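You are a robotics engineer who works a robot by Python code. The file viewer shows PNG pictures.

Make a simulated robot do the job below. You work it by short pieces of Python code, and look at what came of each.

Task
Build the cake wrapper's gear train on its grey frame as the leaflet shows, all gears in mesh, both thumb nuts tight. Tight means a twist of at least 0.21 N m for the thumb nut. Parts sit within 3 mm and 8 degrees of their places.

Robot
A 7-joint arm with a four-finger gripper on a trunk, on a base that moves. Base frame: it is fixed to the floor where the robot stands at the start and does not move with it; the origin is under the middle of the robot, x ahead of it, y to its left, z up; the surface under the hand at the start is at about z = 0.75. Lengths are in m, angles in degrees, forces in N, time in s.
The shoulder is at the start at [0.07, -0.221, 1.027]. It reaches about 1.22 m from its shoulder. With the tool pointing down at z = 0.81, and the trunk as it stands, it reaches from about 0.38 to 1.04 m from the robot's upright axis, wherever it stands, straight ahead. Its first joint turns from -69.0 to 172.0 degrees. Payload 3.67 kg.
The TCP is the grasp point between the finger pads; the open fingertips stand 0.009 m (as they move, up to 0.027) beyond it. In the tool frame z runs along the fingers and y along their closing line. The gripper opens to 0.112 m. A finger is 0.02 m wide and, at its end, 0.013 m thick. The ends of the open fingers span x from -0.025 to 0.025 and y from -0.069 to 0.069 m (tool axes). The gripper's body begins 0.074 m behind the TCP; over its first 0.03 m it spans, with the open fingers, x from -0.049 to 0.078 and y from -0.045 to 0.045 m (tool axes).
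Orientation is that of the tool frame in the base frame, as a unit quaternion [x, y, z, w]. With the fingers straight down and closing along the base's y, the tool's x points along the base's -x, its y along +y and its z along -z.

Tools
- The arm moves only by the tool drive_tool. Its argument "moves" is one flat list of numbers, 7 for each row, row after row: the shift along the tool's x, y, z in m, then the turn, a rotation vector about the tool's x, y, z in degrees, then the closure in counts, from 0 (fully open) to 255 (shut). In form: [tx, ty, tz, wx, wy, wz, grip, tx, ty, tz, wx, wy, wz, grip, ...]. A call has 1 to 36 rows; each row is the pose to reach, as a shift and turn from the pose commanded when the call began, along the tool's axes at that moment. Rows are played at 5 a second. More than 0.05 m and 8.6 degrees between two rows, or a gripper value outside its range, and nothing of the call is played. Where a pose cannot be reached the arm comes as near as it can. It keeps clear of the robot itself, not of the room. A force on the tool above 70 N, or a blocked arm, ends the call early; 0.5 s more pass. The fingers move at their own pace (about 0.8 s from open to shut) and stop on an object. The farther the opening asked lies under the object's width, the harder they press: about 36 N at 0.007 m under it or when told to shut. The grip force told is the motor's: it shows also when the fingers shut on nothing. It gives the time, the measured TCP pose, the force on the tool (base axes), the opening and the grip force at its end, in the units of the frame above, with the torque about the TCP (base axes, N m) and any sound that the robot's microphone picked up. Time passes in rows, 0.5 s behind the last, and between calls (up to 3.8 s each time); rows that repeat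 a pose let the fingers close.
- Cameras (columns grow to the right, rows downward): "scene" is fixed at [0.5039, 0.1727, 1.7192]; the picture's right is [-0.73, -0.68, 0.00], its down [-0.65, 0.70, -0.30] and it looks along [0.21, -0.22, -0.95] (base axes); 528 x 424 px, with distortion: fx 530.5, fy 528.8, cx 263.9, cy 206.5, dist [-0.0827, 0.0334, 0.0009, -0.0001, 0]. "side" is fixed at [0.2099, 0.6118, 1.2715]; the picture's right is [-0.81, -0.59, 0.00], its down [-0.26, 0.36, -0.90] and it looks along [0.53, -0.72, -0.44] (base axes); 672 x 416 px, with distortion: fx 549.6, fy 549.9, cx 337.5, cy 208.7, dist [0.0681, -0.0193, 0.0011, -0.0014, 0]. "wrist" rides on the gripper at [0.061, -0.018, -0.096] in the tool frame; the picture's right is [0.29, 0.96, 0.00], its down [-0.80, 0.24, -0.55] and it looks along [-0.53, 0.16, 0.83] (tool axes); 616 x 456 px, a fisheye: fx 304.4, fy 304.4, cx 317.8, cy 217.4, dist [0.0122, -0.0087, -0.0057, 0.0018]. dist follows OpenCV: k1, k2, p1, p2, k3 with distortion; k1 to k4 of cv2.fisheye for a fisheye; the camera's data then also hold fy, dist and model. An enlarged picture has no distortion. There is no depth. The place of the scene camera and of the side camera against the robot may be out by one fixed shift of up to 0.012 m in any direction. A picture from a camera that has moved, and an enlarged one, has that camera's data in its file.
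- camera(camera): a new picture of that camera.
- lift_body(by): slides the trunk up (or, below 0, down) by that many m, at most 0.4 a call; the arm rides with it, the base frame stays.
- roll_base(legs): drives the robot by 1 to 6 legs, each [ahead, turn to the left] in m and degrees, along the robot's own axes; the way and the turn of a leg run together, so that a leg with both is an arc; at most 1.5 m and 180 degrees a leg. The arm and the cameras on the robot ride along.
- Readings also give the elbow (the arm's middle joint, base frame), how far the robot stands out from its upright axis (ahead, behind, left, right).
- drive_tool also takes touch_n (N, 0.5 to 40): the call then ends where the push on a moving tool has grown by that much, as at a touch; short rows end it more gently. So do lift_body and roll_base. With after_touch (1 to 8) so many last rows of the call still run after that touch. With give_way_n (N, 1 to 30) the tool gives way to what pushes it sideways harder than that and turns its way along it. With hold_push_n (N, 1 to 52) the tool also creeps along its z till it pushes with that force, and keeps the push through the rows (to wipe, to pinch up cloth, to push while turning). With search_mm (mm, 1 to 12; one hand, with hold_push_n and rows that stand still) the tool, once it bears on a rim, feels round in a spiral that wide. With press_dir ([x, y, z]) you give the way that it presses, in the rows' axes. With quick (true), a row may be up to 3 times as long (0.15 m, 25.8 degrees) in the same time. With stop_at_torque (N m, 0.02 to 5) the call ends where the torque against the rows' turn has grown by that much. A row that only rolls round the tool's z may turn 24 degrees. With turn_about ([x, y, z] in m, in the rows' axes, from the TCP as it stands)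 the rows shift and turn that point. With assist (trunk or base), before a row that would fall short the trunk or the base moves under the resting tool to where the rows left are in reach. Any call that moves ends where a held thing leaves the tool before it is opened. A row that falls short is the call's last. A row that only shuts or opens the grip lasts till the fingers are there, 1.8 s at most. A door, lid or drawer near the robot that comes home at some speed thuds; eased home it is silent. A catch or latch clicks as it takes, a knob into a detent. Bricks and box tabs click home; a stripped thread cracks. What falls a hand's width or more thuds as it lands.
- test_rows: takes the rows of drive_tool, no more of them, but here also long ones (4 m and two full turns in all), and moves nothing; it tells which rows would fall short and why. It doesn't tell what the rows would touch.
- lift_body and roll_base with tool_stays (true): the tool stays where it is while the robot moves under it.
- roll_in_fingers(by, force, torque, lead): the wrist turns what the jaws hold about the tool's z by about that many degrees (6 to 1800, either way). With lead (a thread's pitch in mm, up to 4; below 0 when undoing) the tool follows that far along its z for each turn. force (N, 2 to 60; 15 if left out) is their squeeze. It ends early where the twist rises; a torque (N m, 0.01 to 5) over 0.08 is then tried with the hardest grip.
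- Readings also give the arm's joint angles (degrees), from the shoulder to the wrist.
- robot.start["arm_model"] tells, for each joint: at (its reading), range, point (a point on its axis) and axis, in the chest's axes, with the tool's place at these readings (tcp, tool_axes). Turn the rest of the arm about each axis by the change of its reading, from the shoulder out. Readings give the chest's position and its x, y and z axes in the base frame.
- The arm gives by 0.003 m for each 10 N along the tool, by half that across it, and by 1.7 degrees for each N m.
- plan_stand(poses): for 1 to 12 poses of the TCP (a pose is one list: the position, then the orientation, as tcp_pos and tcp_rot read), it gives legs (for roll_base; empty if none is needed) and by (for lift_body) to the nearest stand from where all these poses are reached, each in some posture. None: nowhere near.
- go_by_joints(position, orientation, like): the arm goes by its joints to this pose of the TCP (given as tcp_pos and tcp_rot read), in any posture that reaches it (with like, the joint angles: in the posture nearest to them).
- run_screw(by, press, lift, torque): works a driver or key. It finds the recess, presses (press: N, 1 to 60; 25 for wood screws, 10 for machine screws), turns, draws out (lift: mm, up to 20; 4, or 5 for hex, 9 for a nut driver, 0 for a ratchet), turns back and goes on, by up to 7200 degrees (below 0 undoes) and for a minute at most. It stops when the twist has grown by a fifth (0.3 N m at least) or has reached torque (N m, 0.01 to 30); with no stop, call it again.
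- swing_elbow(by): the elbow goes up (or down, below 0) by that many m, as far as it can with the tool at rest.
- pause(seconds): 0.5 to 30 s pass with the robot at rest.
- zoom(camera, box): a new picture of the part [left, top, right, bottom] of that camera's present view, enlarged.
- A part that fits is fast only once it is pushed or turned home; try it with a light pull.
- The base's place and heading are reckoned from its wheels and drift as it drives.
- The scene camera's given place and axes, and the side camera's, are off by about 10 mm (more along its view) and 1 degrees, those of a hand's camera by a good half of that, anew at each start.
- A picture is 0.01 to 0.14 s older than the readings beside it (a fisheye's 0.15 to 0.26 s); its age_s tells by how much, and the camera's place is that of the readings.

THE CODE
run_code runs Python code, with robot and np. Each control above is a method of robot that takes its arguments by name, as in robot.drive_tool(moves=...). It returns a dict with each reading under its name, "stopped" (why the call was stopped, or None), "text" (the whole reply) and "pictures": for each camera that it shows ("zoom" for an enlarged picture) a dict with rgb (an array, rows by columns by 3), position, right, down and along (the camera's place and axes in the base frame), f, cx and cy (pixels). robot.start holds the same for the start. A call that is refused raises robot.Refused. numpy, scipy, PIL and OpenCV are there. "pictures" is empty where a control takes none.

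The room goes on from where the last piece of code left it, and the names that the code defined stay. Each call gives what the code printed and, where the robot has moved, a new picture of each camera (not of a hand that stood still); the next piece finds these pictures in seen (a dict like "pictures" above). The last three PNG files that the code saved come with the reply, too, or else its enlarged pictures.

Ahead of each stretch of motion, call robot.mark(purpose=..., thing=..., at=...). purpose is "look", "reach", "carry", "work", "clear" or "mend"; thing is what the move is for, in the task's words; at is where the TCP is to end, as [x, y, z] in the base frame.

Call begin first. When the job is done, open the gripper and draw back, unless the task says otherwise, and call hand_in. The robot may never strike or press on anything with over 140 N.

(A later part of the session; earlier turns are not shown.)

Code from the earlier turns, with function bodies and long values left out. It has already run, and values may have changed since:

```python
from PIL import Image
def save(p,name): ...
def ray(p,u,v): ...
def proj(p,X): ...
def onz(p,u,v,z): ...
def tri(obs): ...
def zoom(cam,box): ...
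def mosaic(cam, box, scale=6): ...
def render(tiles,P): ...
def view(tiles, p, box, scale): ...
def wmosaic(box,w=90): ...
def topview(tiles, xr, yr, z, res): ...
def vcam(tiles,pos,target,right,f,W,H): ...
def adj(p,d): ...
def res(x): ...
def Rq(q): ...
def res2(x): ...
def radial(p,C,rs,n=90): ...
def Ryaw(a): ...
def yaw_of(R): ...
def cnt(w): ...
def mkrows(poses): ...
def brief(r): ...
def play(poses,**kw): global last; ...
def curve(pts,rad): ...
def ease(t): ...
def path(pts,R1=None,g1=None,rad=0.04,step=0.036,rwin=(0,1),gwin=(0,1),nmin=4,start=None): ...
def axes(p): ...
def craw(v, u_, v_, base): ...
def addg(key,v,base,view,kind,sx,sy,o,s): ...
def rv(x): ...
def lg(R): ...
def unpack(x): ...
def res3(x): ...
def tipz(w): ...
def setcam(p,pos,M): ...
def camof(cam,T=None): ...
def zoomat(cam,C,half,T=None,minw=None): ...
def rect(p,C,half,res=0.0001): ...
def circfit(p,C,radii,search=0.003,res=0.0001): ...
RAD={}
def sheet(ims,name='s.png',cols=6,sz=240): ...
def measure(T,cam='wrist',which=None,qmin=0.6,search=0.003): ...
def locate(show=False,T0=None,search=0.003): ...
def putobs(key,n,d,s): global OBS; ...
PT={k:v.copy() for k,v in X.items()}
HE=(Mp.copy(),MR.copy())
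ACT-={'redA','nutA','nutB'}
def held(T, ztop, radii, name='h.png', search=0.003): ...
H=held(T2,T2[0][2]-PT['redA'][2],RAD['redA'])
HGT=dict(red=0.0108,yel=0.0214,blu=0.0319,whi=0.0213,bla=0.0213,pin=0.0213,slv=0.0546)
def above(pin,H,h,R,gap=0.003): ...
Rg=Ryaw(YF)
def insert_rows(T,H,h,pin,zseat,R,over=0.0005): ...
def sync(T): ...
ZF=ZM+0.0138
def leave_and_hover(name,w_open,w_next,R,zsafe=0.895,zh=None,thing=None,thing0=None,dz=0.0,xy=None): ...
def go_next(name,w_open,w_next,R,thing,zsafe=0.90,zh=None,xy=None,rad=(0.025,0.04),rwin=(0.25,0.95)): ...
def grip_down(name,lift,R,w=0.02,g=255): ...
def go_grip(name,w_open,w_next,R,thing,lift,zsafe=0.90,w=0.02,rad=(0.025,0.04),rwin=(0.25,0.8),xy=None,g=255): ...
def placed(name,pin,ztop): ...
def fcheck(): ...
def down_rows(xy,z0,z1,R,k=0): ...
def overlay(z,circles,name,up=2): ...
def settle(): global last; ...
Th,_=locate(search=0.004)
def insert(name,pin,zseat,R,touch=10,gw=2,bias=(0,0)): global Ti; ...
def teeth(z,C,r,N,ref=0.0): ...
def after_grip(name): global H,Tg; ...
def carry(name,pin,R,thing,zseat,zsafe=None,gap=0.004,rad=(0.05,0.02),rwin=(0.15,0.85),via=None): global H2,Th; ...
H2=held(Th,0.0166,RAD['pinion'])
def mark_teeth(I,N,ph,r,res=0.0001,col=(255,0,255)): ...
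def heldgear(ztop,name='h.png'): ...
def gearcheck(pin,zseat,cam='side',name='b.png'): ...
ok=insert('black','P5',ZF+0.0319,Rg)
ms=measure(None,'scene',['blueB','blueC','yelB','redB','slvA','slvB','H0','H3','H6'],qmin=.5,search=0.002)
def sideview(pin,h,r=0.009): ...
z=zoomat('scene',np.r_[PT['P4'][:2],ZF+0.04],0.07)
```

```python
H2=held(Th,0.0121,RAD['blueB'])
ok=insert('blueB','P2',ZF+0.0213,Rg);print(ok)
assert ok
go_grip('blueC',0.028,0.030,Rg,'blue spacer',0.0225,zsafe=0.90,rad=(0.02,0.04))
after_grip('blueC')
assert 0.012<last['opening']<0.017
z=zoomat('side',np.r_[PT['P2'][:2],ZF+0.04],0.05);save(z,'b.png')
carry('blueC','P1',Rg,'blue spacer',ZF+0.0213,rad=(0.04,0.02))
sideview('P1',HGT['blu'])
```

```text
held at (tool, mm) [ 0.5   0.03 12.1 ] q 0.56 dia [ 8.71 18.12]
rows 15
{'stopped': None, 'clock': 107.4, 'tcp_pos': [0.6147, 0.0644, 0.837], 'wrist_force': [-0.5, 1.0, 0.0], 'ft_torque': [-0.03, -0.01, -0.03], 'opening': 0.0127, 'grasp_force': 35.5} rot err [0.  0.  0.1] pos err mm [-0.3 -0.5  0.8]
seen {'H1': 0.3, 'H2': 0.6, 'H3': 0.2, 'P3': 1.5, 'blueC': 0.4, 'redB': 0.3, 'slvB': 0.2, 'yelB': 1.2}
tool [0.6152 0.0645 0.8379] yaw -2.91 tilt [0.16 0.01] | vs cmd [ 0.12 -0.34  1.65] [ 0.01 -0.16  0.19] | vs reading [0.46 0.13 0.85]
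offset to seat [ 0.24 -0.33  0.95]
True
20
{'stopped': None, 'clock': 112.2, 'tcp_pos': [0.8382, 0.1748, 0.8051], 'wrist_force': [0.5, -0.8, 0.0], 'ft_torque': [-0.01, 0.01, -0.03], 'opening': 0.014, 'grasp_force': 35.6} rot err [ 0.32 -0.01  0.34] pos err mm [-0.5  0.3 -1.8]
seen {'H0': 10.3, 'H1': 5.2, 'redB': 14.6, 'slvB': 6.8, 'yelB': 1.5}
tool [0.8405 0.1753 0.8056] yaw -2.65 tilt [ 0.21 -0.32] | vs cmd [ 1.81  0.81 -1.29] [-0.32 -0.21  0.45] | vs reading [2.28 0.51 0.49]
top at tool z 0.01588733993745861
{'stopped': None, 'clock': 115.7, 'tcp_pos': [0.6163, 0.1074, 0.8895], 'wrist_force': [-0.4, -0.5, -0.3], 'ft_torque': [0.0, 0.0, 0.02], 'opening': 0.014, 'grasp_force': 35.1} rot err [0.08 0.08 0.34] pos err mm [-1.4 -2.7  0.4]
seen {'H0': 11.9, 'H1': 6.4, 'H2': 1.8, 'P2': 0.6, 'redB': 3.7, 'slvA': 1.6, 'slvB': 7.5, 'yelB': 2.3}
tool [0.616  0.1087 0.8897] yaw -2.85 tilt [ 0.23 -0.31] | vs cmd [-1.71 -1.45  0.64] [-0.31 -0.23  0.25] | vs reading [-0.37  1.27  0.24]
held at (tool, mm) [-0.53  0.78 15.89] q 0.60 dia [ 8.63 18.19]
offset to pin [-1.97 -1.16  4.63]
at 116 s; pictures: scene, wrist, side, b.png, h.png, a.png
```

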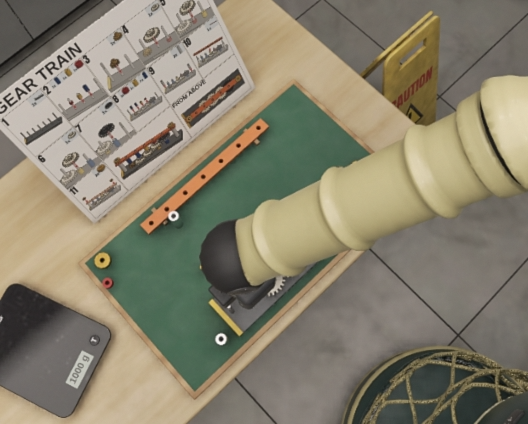

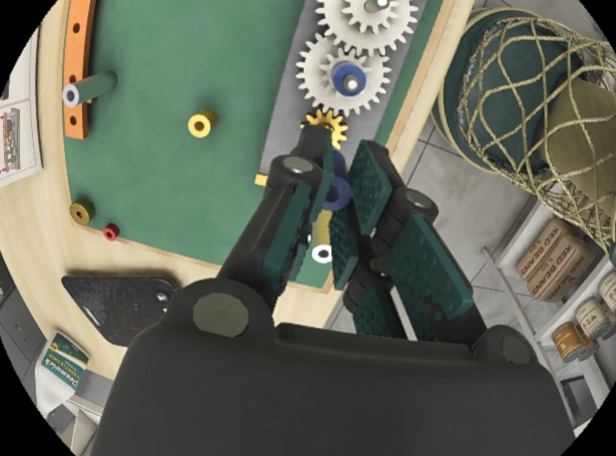

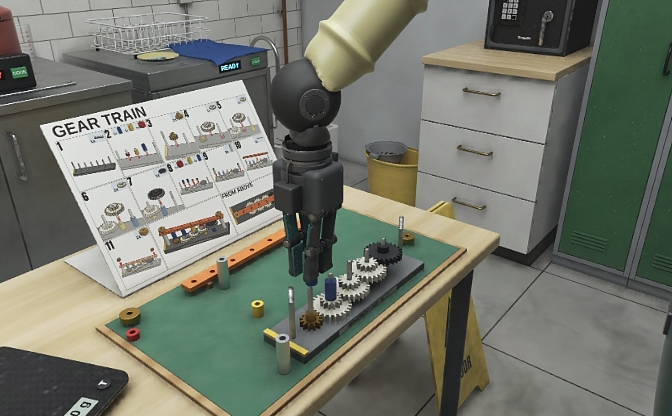

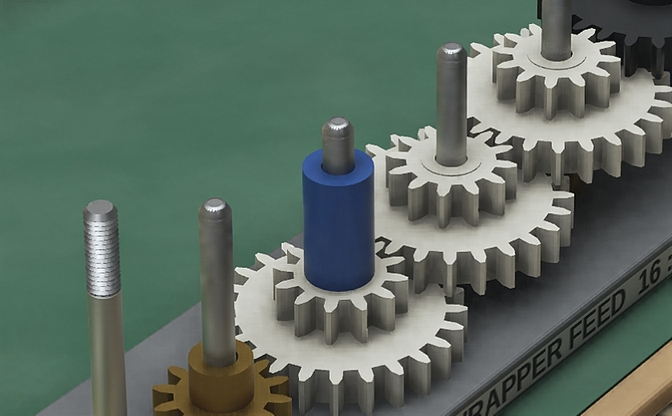

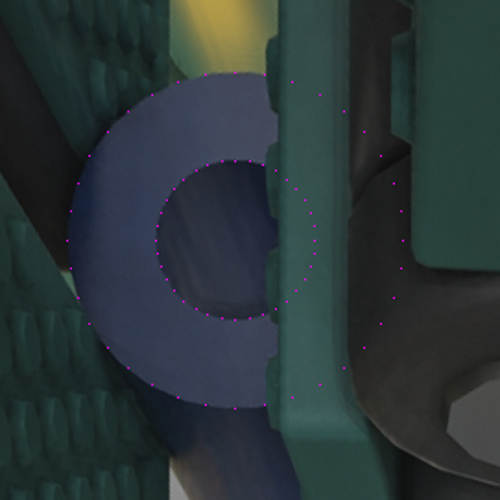

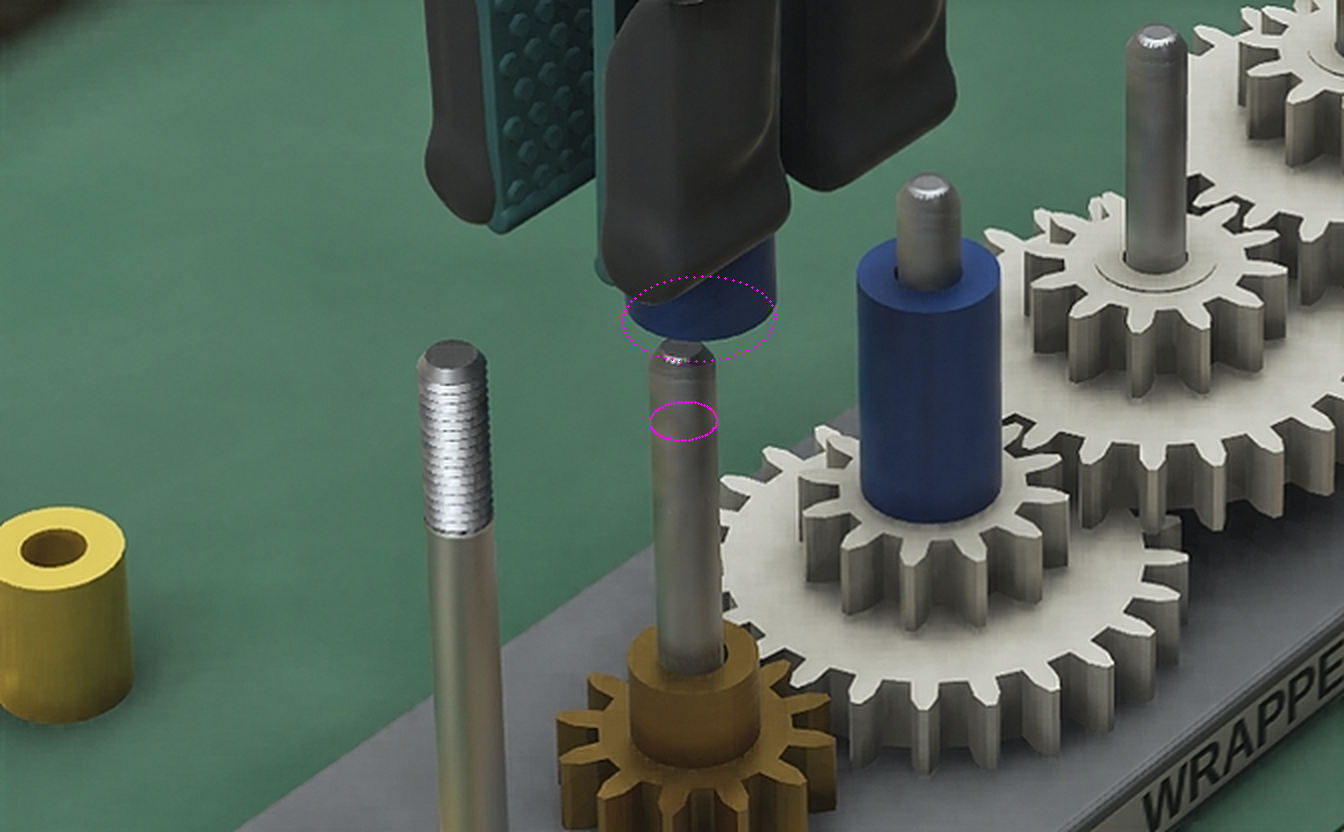

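```python
HN=['H%d'%i for i in range(7)]
oth=['yelB','redB','slvA','slvB']
ms=measure(None,'scene',HN+oth,qmin=.5,search=0.008);md=measure(None,'side',HN+oth,qmin=.5,search=0.008)
for n in HN+oth:
    print(n,[((M_[n]['X']-PT[n])[:2]*1000).round(2).tolist() if n in M_ else None for M_ in(ms,md)])
z=zoomat('side',PT['H1'],0.08);save(z,'b.png')
z=zoomat('scene',PT['H3'],0.14);save(z,'a.png')
ACT-=set(HN)
Th,_=locate(True)
```

```text
H0 [[-3.14, 0.2], [-3.11, 0.21]]
H1 [[-2.58, 0.16], [-2.6, 0.2]]
H2 [[-1.94, 0.15], [-1.97, 0.14]]
H3 [[-1.26, 0.13], [-1.3, 0.13]]
H4 [[-0.57, 0.1], [-0.52, 0.02]]
H5 [[0.02, 0.06], None]
H6 [[0.8, 0.03], None]
yelB [None, [-0.07, -0.02]]
redB [[-0.03, -0.03], [-0.03, -0.04]]
slvA [[-0.04, -0.05], [-0.02, -0.01]]
slvB [[-0.05, -0.07], [-0.06, 0.01]]
seen {'P2': 1.2, 'redB': 0.4, 'slvA': 0.5, 'slvB': 0.2, 'yelB': 0.5}
tool [0.6164 0.1084 0.8891] yaw -2.84 tilt [0.01 0.02] | vs cmd [-1.32 -1.7   0.01] [ 0.02 -0.01  0.26] | vs reading [ 0.02  1.02 -0.39]
at 116 s; pictures: b.png, a.png, s.png
```

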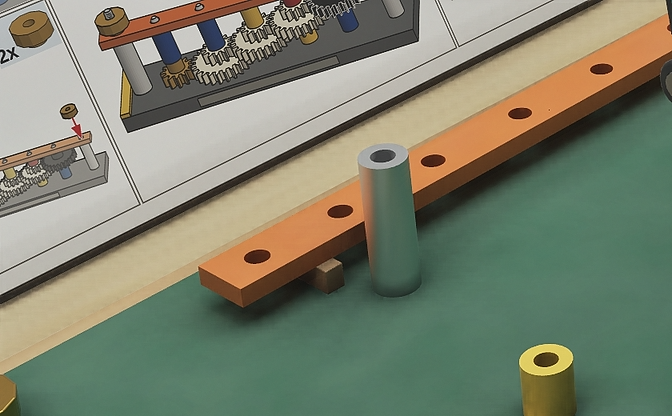

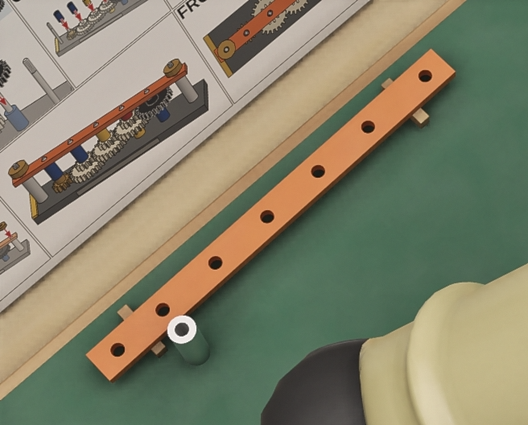

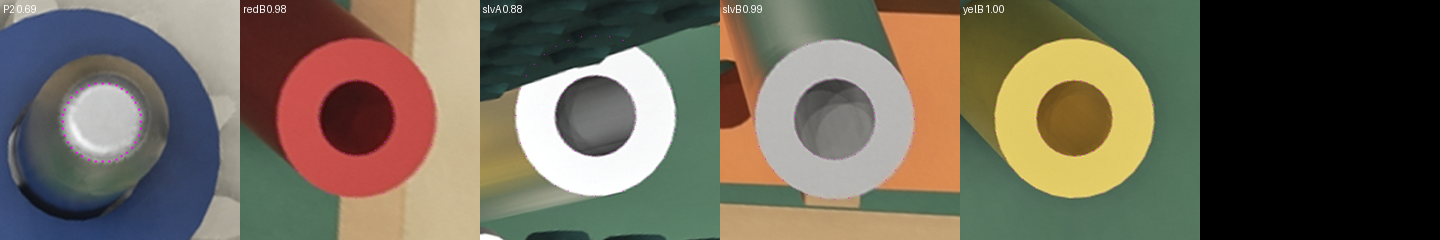

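```python
for n in HN: PT[n]=ms[n]['X']+[0.00002,0.00003,0]
ACT|=set(HN)
Th,_=locate()
def held_v(name,x0=0.00015):
    # round part centred by the fingers: take its height from that
    global H2
    Y=held(Th,H[2],RAD[name]);zt=H[2]+(Y[0]-x0)*(H[2]-HE[0][2])/HE[0][0]
    H2=held(Th,zt,RAD[name]);return H2
held_v('blueC')
print(((Th[0]+Th[1]@(H2+[0,0,HGT['blu']])-PT['P1'])*1000).round(2))
ok=insert('blueC','P1',ZF+0.0213,Rg);print(ok)
assert ok
go_grip('yelB',0.028,0.030,Rg,'yellow spacer',0.012,zsafe=0.905,rad=(0.02,0.035))
after_grip('yelB')
assert 0.012<last['opening']<0.017
carry('yelB','P3',Rg,'yellow spacer',ZF+0.0321)
held_v('yelB')
sideview('P3',HGT['yel'])
```

```text
seen {'H0': 0.5, 'H1': 0.2, 'H2': 0.1, 'P2': 1.3, 'redB': 0.3, 'slvA': 0.5, 'slvB': 0.4, 'yelB': 0.6}
tool [0.6165 0.1084 0.8891] yaw -2.84 tilt [-0.01  0.04] | vs cmd [-1.28 -1.72  0.  ] [0.04 0.01 0.26] | vs reading [ 0.06  1.   -0.4 ]
held at (tool, mm) [-0.53  0.78 15.89] q 0.58 dia [ 8.63 18.19]
held at (tool, mm) [ 0.16  0.51 14.6 ] q 0.62 dia [ 8.53 17.98]
[-1.5  -1.84  5.29]
rows 15
{'stopped': None, 'clock': 119.4, 'tcp_pos': [0.6183, 0.1094, 0.8398], 'wrist_force': [-1.0, 0.0, -0.2], 'ft_torque': [0.03, 0.04, 0.0], 'opening': 0.014, 'grasp_force': 35.3} rot err [0.   0.16 0.34] pos err mm [ 0.3 -0.9  1.1]
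seen {'H0': 0.5, 'H1': 0.9, 'H2': 0.2, 'P0': 0.1, 'P2': 2.0, 'redB': 0.4, 'slvA': 0.4, 'slvB': 0.3, 'yelB': 1.0}
tool [0.6182 0.1105 0.8401] yaw -2.84 tilt [-0.06  0.08] | vs cmd [0.2  0.21 1.41] [0.08 0.06 0.26] | vs reading [-0.14  1.08  0.31]
offset to seat [0.15 0.27 0.71]
True
14
{'stopped': None, 'clock': 122.8, 'tcp_pos': [0.7116, 0.1235, 0.7945], 'wrist_force': [-0.6, -0.4, -0.9], 'ft_torque': [0.04, 0.0, 0.01], 'opening': 0.0143, 'grasp_force': 36.1} rot err [-0.07  0.25  0.18] pos err mm [ 1.6 -1.7 -1.9]
seen {'H0': 0.1, 'H1': 0.3, 'redB': 0.2, 'slvB': 0.4}
tool [0.7103 0.1238 0.7951] yaw -2.89 tilt [-0.16  0.02] | vs cmd [ 0.26 -1.41 -1.26] [0.02 0.16 0.21] | vs reading [-1.31  0.27  0.62]
top at tool z 0.015872329753876646
{'stopped': None, 'clock': 125.4, 'tcp_pos': [0.6112, 0.0201, 0.8771], 'wrist_force': [0.8, 0.0, -0.7], 'ft_torque': [-0.01, 0.03, 0.01], 'opening': 0.0138, 'grasp_force': 35.5} rot err [-0.07  0.25  0.18] pos err mm [-1.6  1.5 -1.5]
seen {'H1': 0.2, 'H2': 0.5, 'H3': 0.7, 'H4': 0.4, 'P4': 0.5, 'redB': 0.4, 'slvB': 0.9}
tool [0.611  0.0197 0.8773] yaw -2.92 tilt [-0.12  0.  ] | vs cmd [-1.8   1.11 -1.28] [0.   0.12 0.18] | vs reading [-0.03 -0.31  0.13]
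held at (tool, mm) [ 0.44 -0.01 15.87] q 0.54 dia [ 8.6  18.11]
offset to pin [-1.59  0.65  2.72]
held at (tool, mm) [ 0.44 -0.01 15.87] q 0.54 dia [ 8.6  18.11]
held at (tool, mm) [ 0.15  0.13 16.43] q 0.55 dia [ 8.62 18.17]
at 126 s; pictures: scene, wrist, side, h.png, a.png
```

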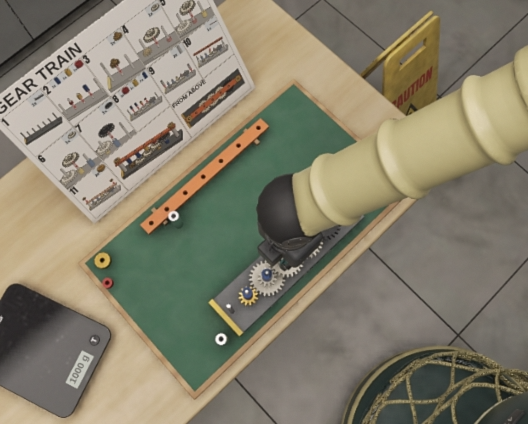

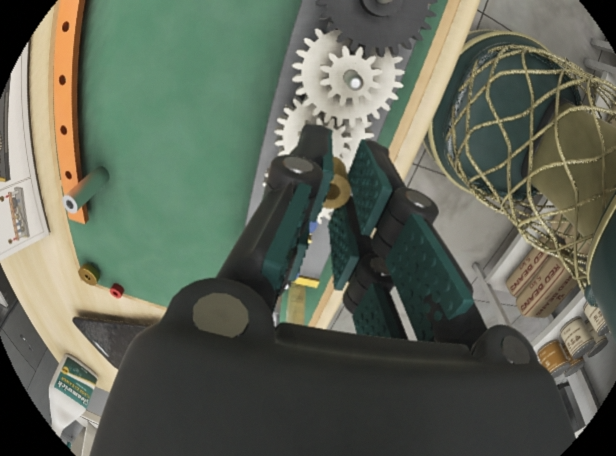

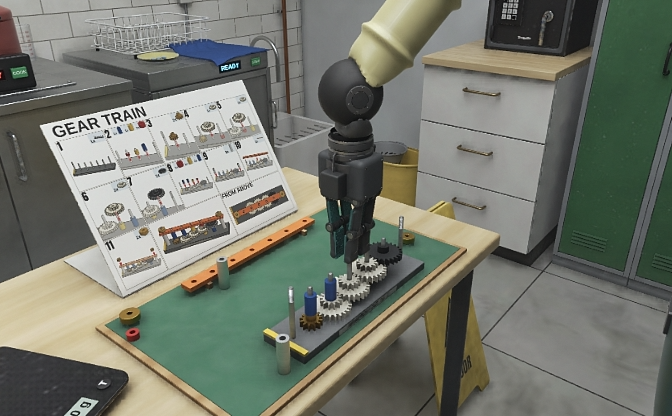

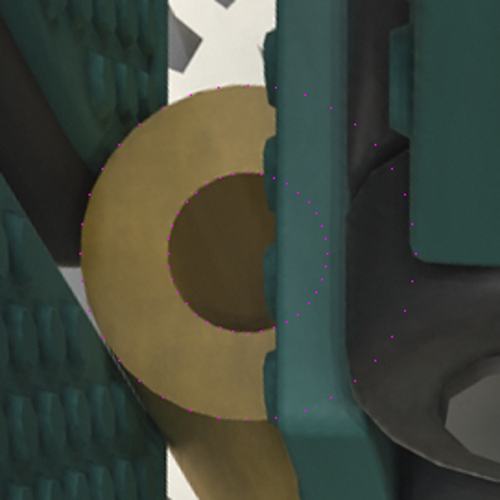

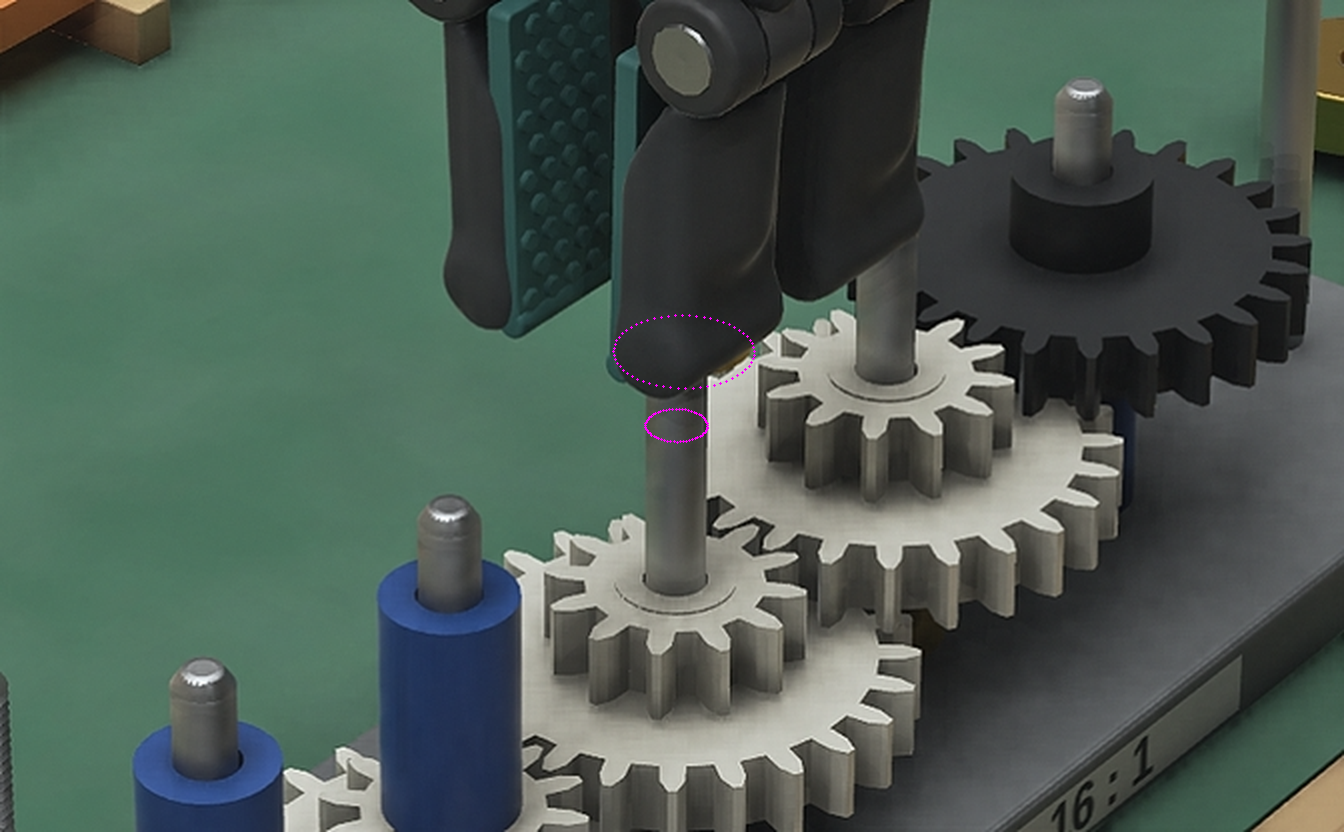

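```python
H2=held(Th,0.0157,RAD['yelB'])
ok=insert('yelB','P3',ZF+0.0321,Rg);print(ok)
assert ok
dn=PT['nutB']-PT['redB'];ya=np.degrees(np.arctan2(dn[1],dn[0]))+90;print(ya,np.linalg.norm(dn[:2]))
Rr=Ryaw(ya)
go_next('redB',0.028,0.028,Rr,'red spacer',zsafe=0.90,zh=0.812,rad=(0.02,0.04),rwin=(0.2,0.9))
settle()
Tp,mp=locate(True)
z=zoomat('side',PT['redB']+[0,0,0.02],0.05);save(z,'a.png')
```

```text
held at (tool, mm) [ 0.53 -0.04 15.7 ] q 0.54 dia [ 8.59 18.08]
rows 13
{'stopped': None, 'clock': 128.8, 'tcp_pos': [0.6137, 0.0186, 0.8396], 'wrist_force': [-0.4, 1.2, 0.7], 'ft_torque': [-0.01, 0.0, 0.0], 'opening': 0.0138, 'grasp_force': 35.8} rot err [-0.07  0.25  0.18] pos err mm [ 1.2 -0.5 -0.5]
seen {'H1': 0.4, 'H2': 0.2, 'H3': 0.5, 'H4': 0.3, 'P4': 0.8, 'slvB': 0.5}
tool [0.6123 0.0191 0.8414] yaw -2.89 tilt [-0.09  0.04] | vs cmd [-0.13 -0.08  1.29] [0.04 0.09 0.21] | vs reading [-1.37  0.45  1.79]
offset to seat [-0.19 -0.05  0.59]
True
58.95194434304394 0.042619172412468334
21
{'stopped': None, 'clock': 133.6, 'tcp_pos': [0.8197, 0.2683, 0.8104], 'wrist_force': [0.3, -0.3, -0.9], 'ft_torque': [0.0, -0.01, 0.02], 'opening': 0.028, 'grasp_force': 0.0} rot err [-0.08  0.14  0.2 ] pos err mm [-0.7 -0.4 -1.6]
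seen {'H0': 0.5, 'H1': 0.2, 'redB': 0.3}
tool [0.8194 0.2688 0.8112] yaw 59.03 tilt [-0.09 -0.  ] | vs cmd [-0.92  0.13 -0.82] [-0.    0.09  0.08] | vs reading [-0.17  0.43  0.58]
at 134 s; pictures: scene, wrist, side, h.png, s.png, a.png
```

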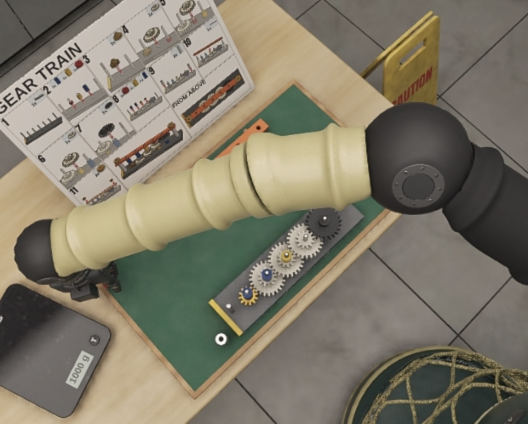

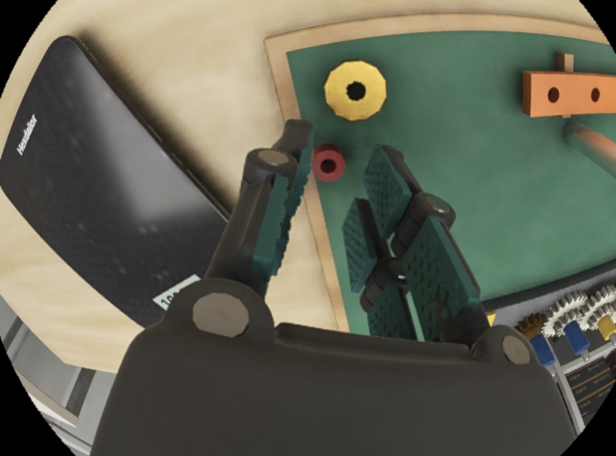

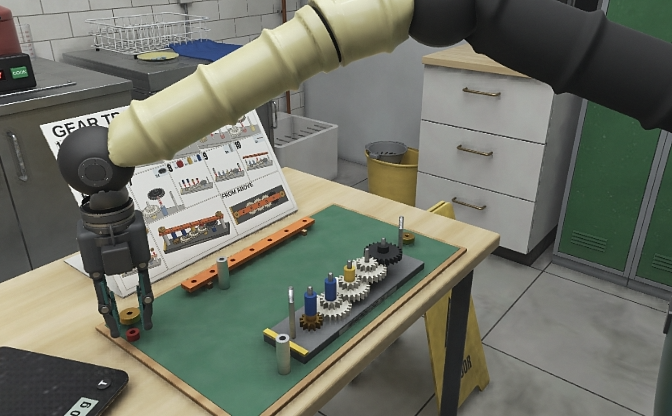

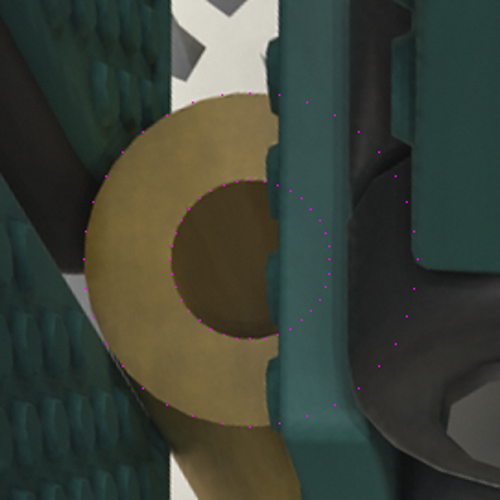

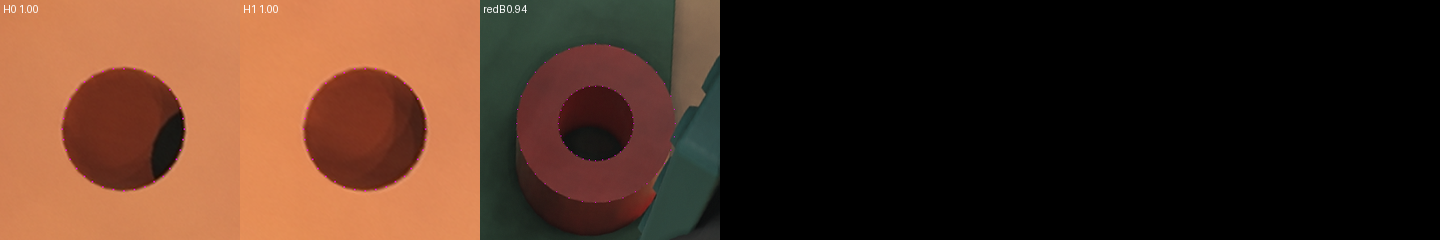

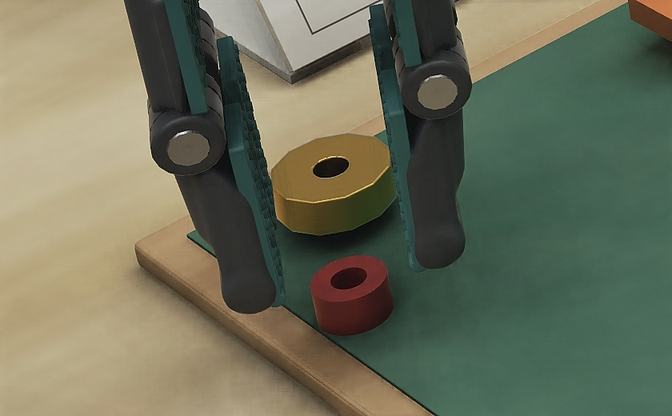

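```python
z=zoomat('wrist',PT['nutB'],0.022,Tp);ZNB=z
I=rect(z,PT['nutB'],0.018,0.00005);Image.fromarray(I).save('b.png')
sync(Tp)
grip_down('redB',0.003,Rr)
after_grip('redB')
assert 0.012<last['opening']<0.017
carry('redB','P4',Rg,'red spacer',ZF+0.0427,zsafe=0.895,rad=(0.05,0.02),rwin=(0.2,0.85))
held_v('redB')
print(((Th[0]+Th[1]@(H2+[0,0,HGT['red']])-PT['P4'])*1000).round(2))
sideview('P4',HGT['red'])
```

```text
{'stopped': None, 'clock': 135.5, 'tcp_pos': [0.8216, 0.269, 0.786], 'wrist_force': [0.4, 0.3, 0.1], 'ft_torque': [0.0, 0.02, -0.04], 'opening': 0.0131, 'grasp_force': 35.3} rot err [0.03 0.11 0.2 ] pos err mm [ 1.2  0.3 -1.4]
seen {'H0': 0.1}
tool [0.8201 0.2695 0.786 ] yaw 59.11 tilt [-0.11  0.03] | vs cmd [-0.24  0.81 -1.42] [0.03 0.11 0.16] | vs reading [-1.48  0.51 -0.04]
top at tool z 0.017189555064287987
{'stopped': None, 'clock': 140.1, 'tcp_pos': [0.6116, -0.0293, 0.8701], 'wrist_force': [0.7, 0.3, -0.1], 'ft_torque': [0.01, 0.01, -0.03], 'opening': 0.0132, 'grasp_force': 35.8} rot err [-0.08 -0.08  0.02] pos err mm [ 1.3 -2.1  0.8]
seen {'H1': 0.3, 'H2': 0.1, 'H3': 0.3, 'H4': 0.4, 'H5': 0.5, 'slvB': 0.3}
tool [ 0.6114 -0.0285  0.8704] yaw -3.06 tilt [0.04 0.  ] | vs cmd [ 1.1  -1.33  1.08] [ 0.   -0.04  0.03] | vs reading [-0.29  0.72  0.13]
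held at (tool, mm) [-0.6   0.5  17.19] q 0.46 dia [ 8.56 18.01]
offset to pin [ 0.95 -0.72  5.08]
held at (tool, mm) [-0.6   0.5  17.19] q 0.47 dia [ 8.57 18.02]
held at (tool, mm) [ 0.15  0.18 15.75] q 0.47 dia [ 8.47 17.84]
[ 1.23 -1.48  6.52]
at 141 s; pictures: scene, wrist, side, b.png, h.png, a.png
```

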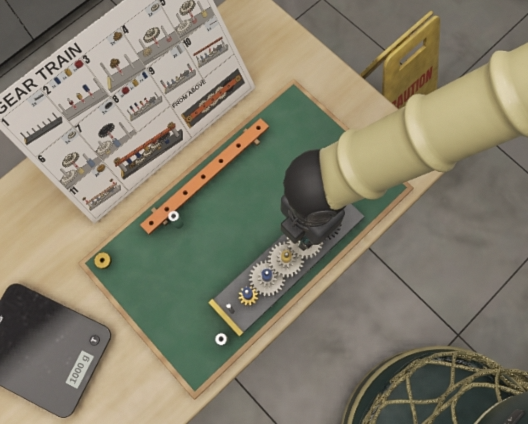

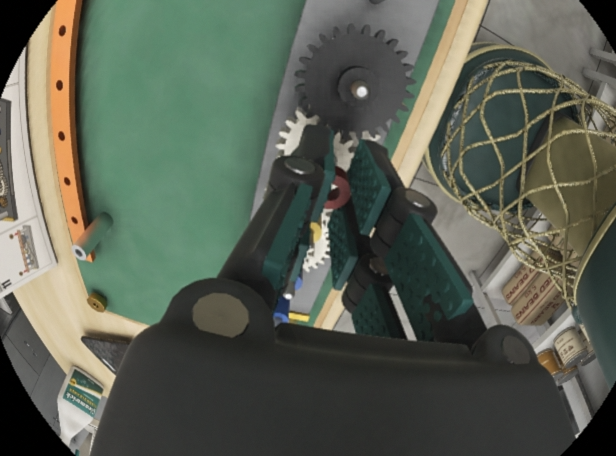

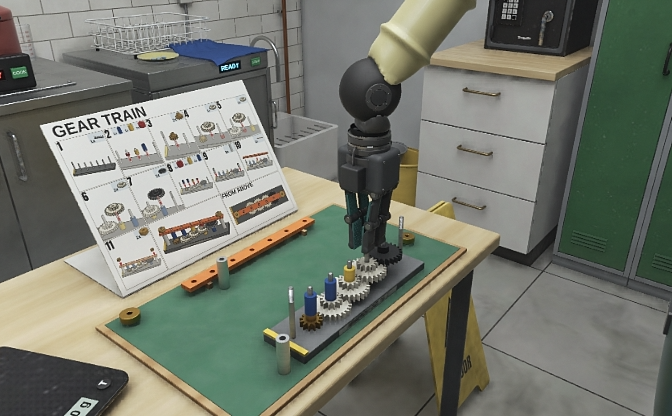

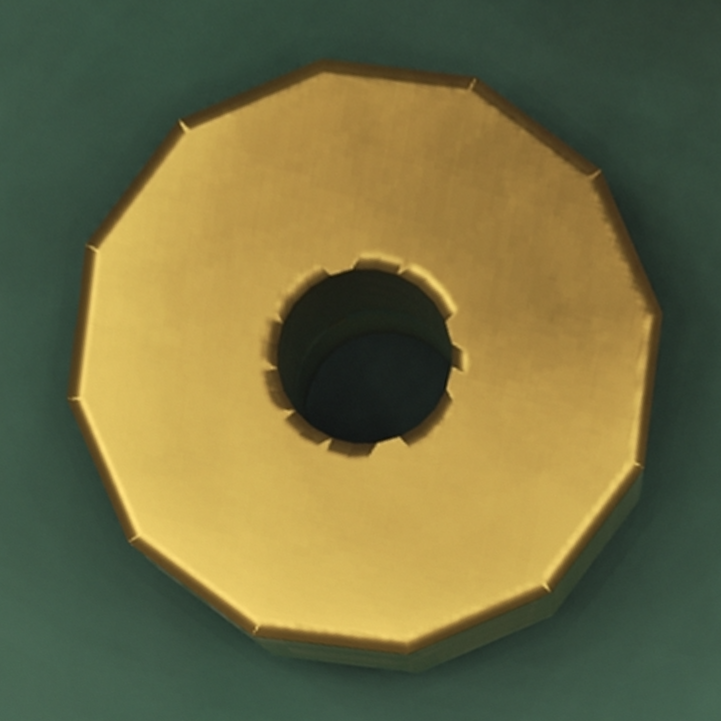

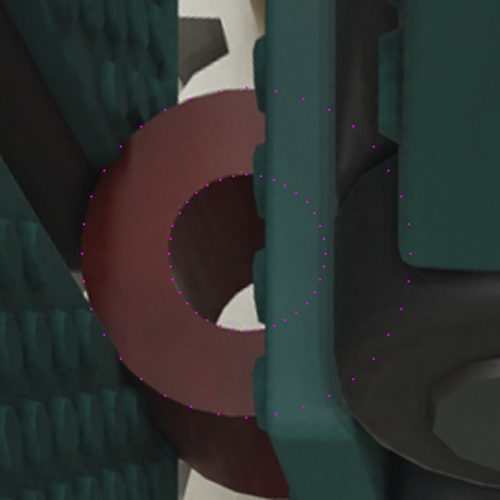

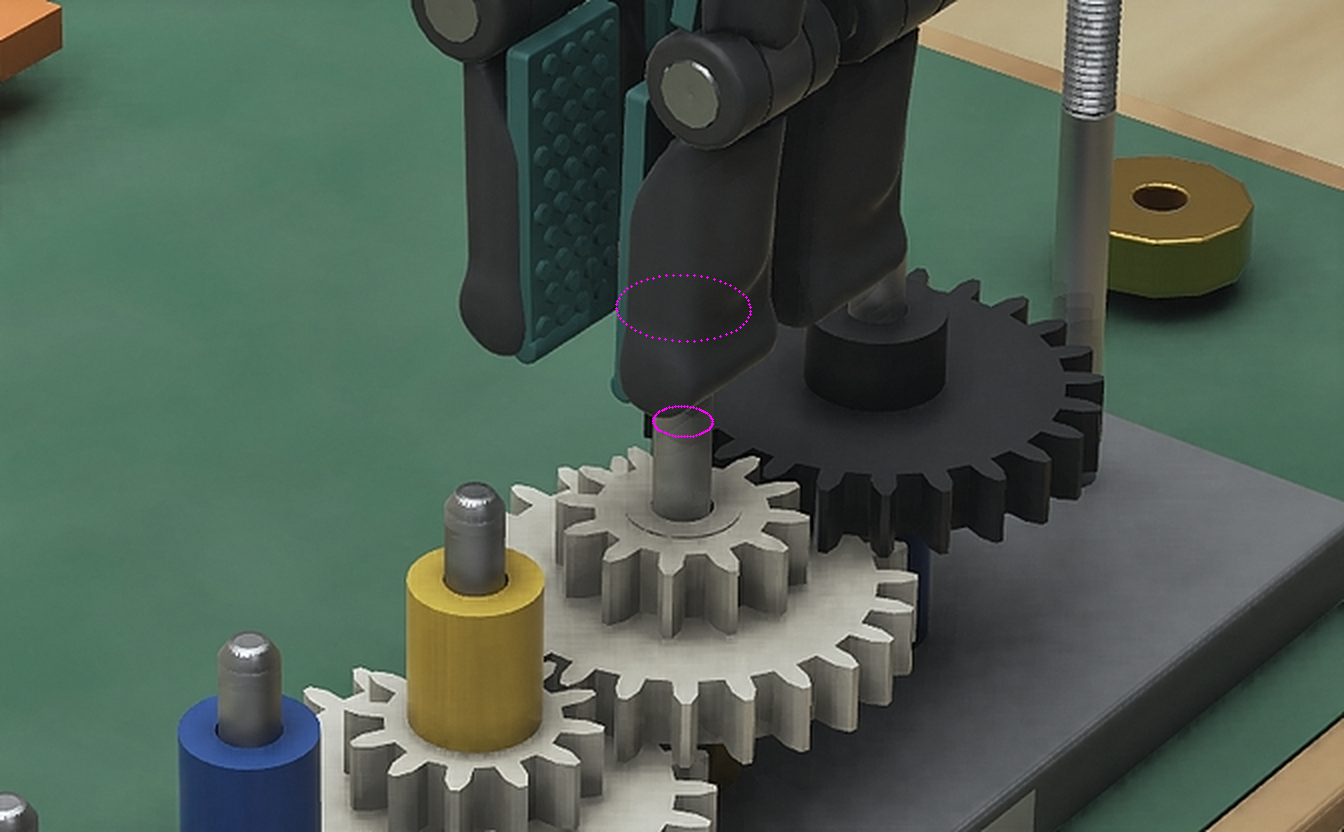

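```python
for n,pin,r_ in[('Pk5','P5',0.010),('Pk1','P1',0.009),('Pk2','P2',0.009),('Pk3','P3',0.009)]:
    PT[n]=np.r_[PT[pin][:2],ZF+0.0531];RAD[n]=[r_];ACT.add(n)
ms=measure(None,'scene',['Pk1','Pk2','Pk3','Pk5'],qmin=.4,search=0.0015);md=measure(None,'side',['Pk1','Pk2','Pk3','Pk5'],qmin=.4,search=0.0015)
for n in['Pk1','Pk2','Pk3','Pk5']:
    print(n,[((M_[n]['X']-PT[n])[:2]*1000).round(2).tolist() if n in M_ else None for M_ in(ms,md)])
    if n in ms: PT[n]=ms[n]['X']
Th,_=locate()
H2=held(Th,0.0170,RAD['redB'])
print(((Th[0]+Th[1]@(H2+[0,0,HGT['red']])-PT['P4'])*1000).round(2))
ok=insert('redB','P4',ZF+0.0427,Rg);print(ok)
assert ok
go_grip('slvA',0.028,0.030,Rg,'grey sleeve',0.032,zsafe=0.912,rad=(0.025,0.022))
after_grip('slvA')
assert 0.012<last['opening']<0.017
carry('slvA','P0',Rg,'grey sleeve',ZF,zsafe=PT['P0'][2]+H[2]+HGT['slv']+0.016,rad=(0.014,0.012))
sideview('P0',HGT['slv'])
```

```text
Pk1 [[-0.13, -0.34], [-0.17, -0.27]]
Pk2 [[0.25, -0.27], [0.21, -0.08]]
Pk3 [[0.12, -0.41], [-0.19, 0.06]]
Pk5 [None, [-0.08, -0.01]]
seen {'H1': 0.3, 'H2': 0.1, 'H3': 0.3, 'H4': 0.4, 'H5': 0.5, 'Pk5': 0.1, 'slvB': 0.4}
tool [ 0.6114 -0.0285  0.8704] yaw -3.06 tilt [0.03 0.01] | vs cmd [ 1.12 -1.36  1.07] [ 0.01 -0.03  0.04] | vs reading [-0.26  0.68  0.11]
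held at (tool, mm) [-0.5   0.45 17.  ] q 0.46 dia [ 8.57 18.01]
[ 1.02 -0.85  5.26]
rows 11
{'stopped': None, 'clock': 143.1, 'tcp_pos': [0.6105, -0.0283, 0.842], 'wrist_force': [-1.1, 1.2, 0.8], 'ft_torque': [0.05, 0.05, 0.0], 'opening': 0.0132, 'grasp_force': 35.3} rot err [0.   0.   0.02] pos err mm [ 0.1 -0.6  0.6]
seen {'H1': 0.3, 'H2': 0.1, 'H3': 0.1, 'H4': 0.3, 'H5': 0.4, 'Pk5': 0.1, 'slvB': 0.2}
tool [ 0.6104 -0.0272  0.8427] yaw -3.04 tilt [0.01 0.08] | vs cmd [-0.07  0.43  1.26] [ 0.08 -0.01  0.06] | vs reading [-0.14  1.06  0.67]
offset to seat [-0.07  0.46  0.57]
True
20
{'stopped': None, 'clock': 147.7, 'tcp_pos': [0.5947, 0.1945, 0.8154], 'wrist_force': [0.5, -0.2, -0.4], 'ft_torque': [0.0, 0.0, -0.03], 'opening': 0.0134, 'grasp_force': 35.7} rot err [-0.08 -0.08  0.02] pos err mm [-1.7 -0.5 -1. ]
seen {'P0': 0.1}
tool [0.5942 0.1941 0.8153] yaw -3.09 tilt [ 0.08 -0.08] | vs cmd [-2.16 -0.86 -1.11] [-0.08 -0.08  0.01] | vs reading [-0.5  -0.35 -0.14]
top at tool z 0.002624641137519701
{'stopped': None, 'clock': 149.8, 'tcp_pos': [0.6206, 0.1484, 0.9165], 'wrist_force': [-0.4, 0.1, -1.5], 'ft_torque': [0.02, 0.0, -0.01], 'opening': 0.0134, 'grasp_force': 36.0} rot err [-0.08 -0.08  0.02] pos err mm [ 0.8 -0.1 -1.5]
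seen {'H0': 0.2, 'P1': 1.1, 'Pk1': 0.6, 'Pk2': 0.3, 'slvB': 0.1}
tool [0.6209 0.1494 0.9175] yaw -3.11 tilt [ 0.16 -0.11] | vs cmd [ 1.06  0.88 -0.54] [-0.11 -0.16 -0.01] | vs reading [0.3  0.78 1.  ]
held at (tool, mm) [-0.78  0.51  2.62] q 0.69 dia [ 9.26 18.37]
offset to pin [1.05 1.55 3.46]
at 150 s; pictures: scene, wrist, side, h.png, a.png
```

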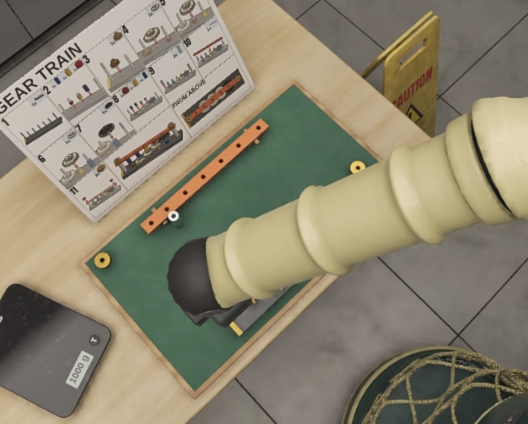

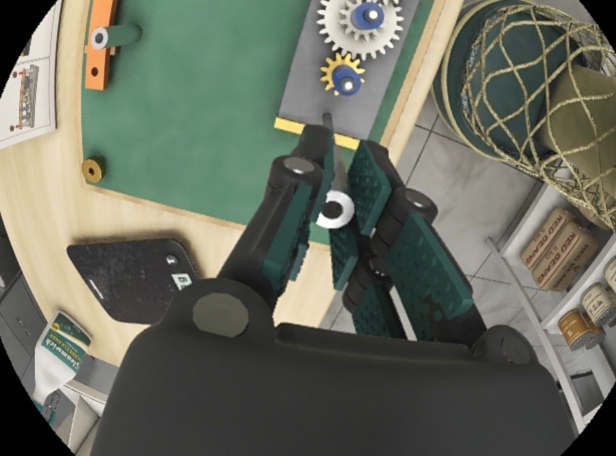

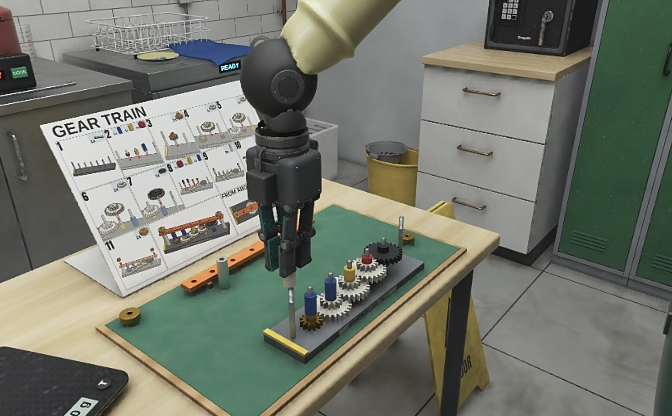

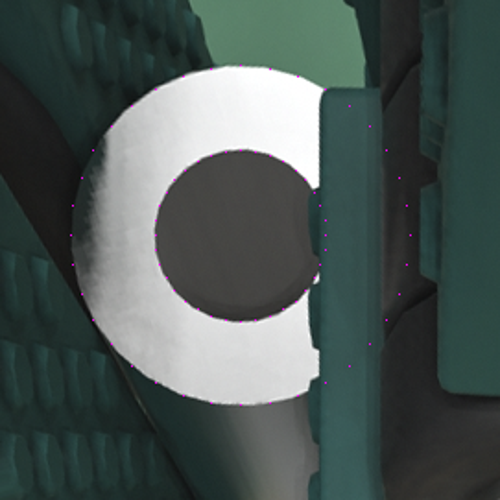

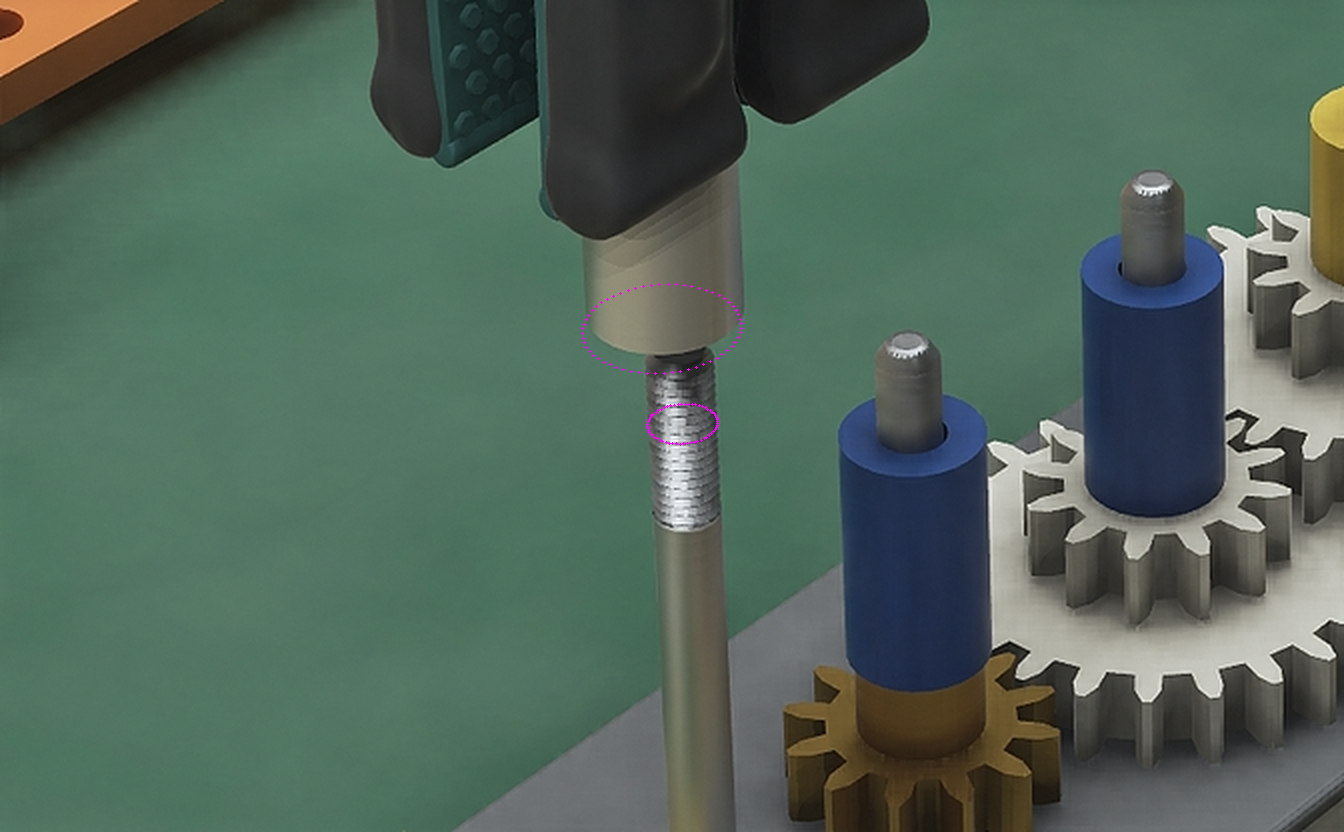

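```python
held_v('slvA',x0=0.0002)
print(((Th[0]+Th[1]@(H2+[0,0,HGT['slv']])-PT['P0'])*1000).round(2))
sideview('P0',HGT['slv'])
ok=insert('slvA','P0',ZF,Rg);print(ok)
z=zoomat('side',np.r_[PT['P0'][:2],0.79],0.04)
overlay(z,[(np.r_[PT['P0'][:2],ZF],0.009)],'b.png')
```

```text
held at (tool, mm) [-0.78  0.5   2.62] q 0.71 dia [ 9.26 18.38]
held at (tool, mm) [0.25 0.06 0.98] q 0.72 dia [ 9.1  18.05]
[1.44 0.51 5.11]
rows 23
{'stopped': "stopped in row 10: the force on the tool changed by as much as was asked; the commanded pose now lies on the row's line, as far along as the tool got", 'clock': 152.8, 'tcp_pos': [0.6192, 0.149, 0.8902], 'wrist_force': [0.2, 0.2, 1.3], 'ft_torque': [-0.04, -0.01, 0.0], 'opening': 0.0134, 'grasp_force': 35.8} rot err [-0.08 -0.08  0.02] pos err mm [-0.4  0.2 63.7]
seen {'H0': 0.5, 'P1': 1.1, 'P2': 0.5, 'Pk1': 1.0, 'Pk2': 0.6, 'slvB': 0.5}
tool [0.6195 0.1497 0.8905] yaw -3.12 tilt [ 0.19 -0.14] | vs cmd [-0.08  0.89 64.  ] [-0.14 -0.19 -0.02] | vs reading [0.33 0.66 0.28]
offset to seat [ 0.1   0.76 63.31]
False
at 153 s; pictures: scene, wrist, side, h.png, a.png, b.png
```

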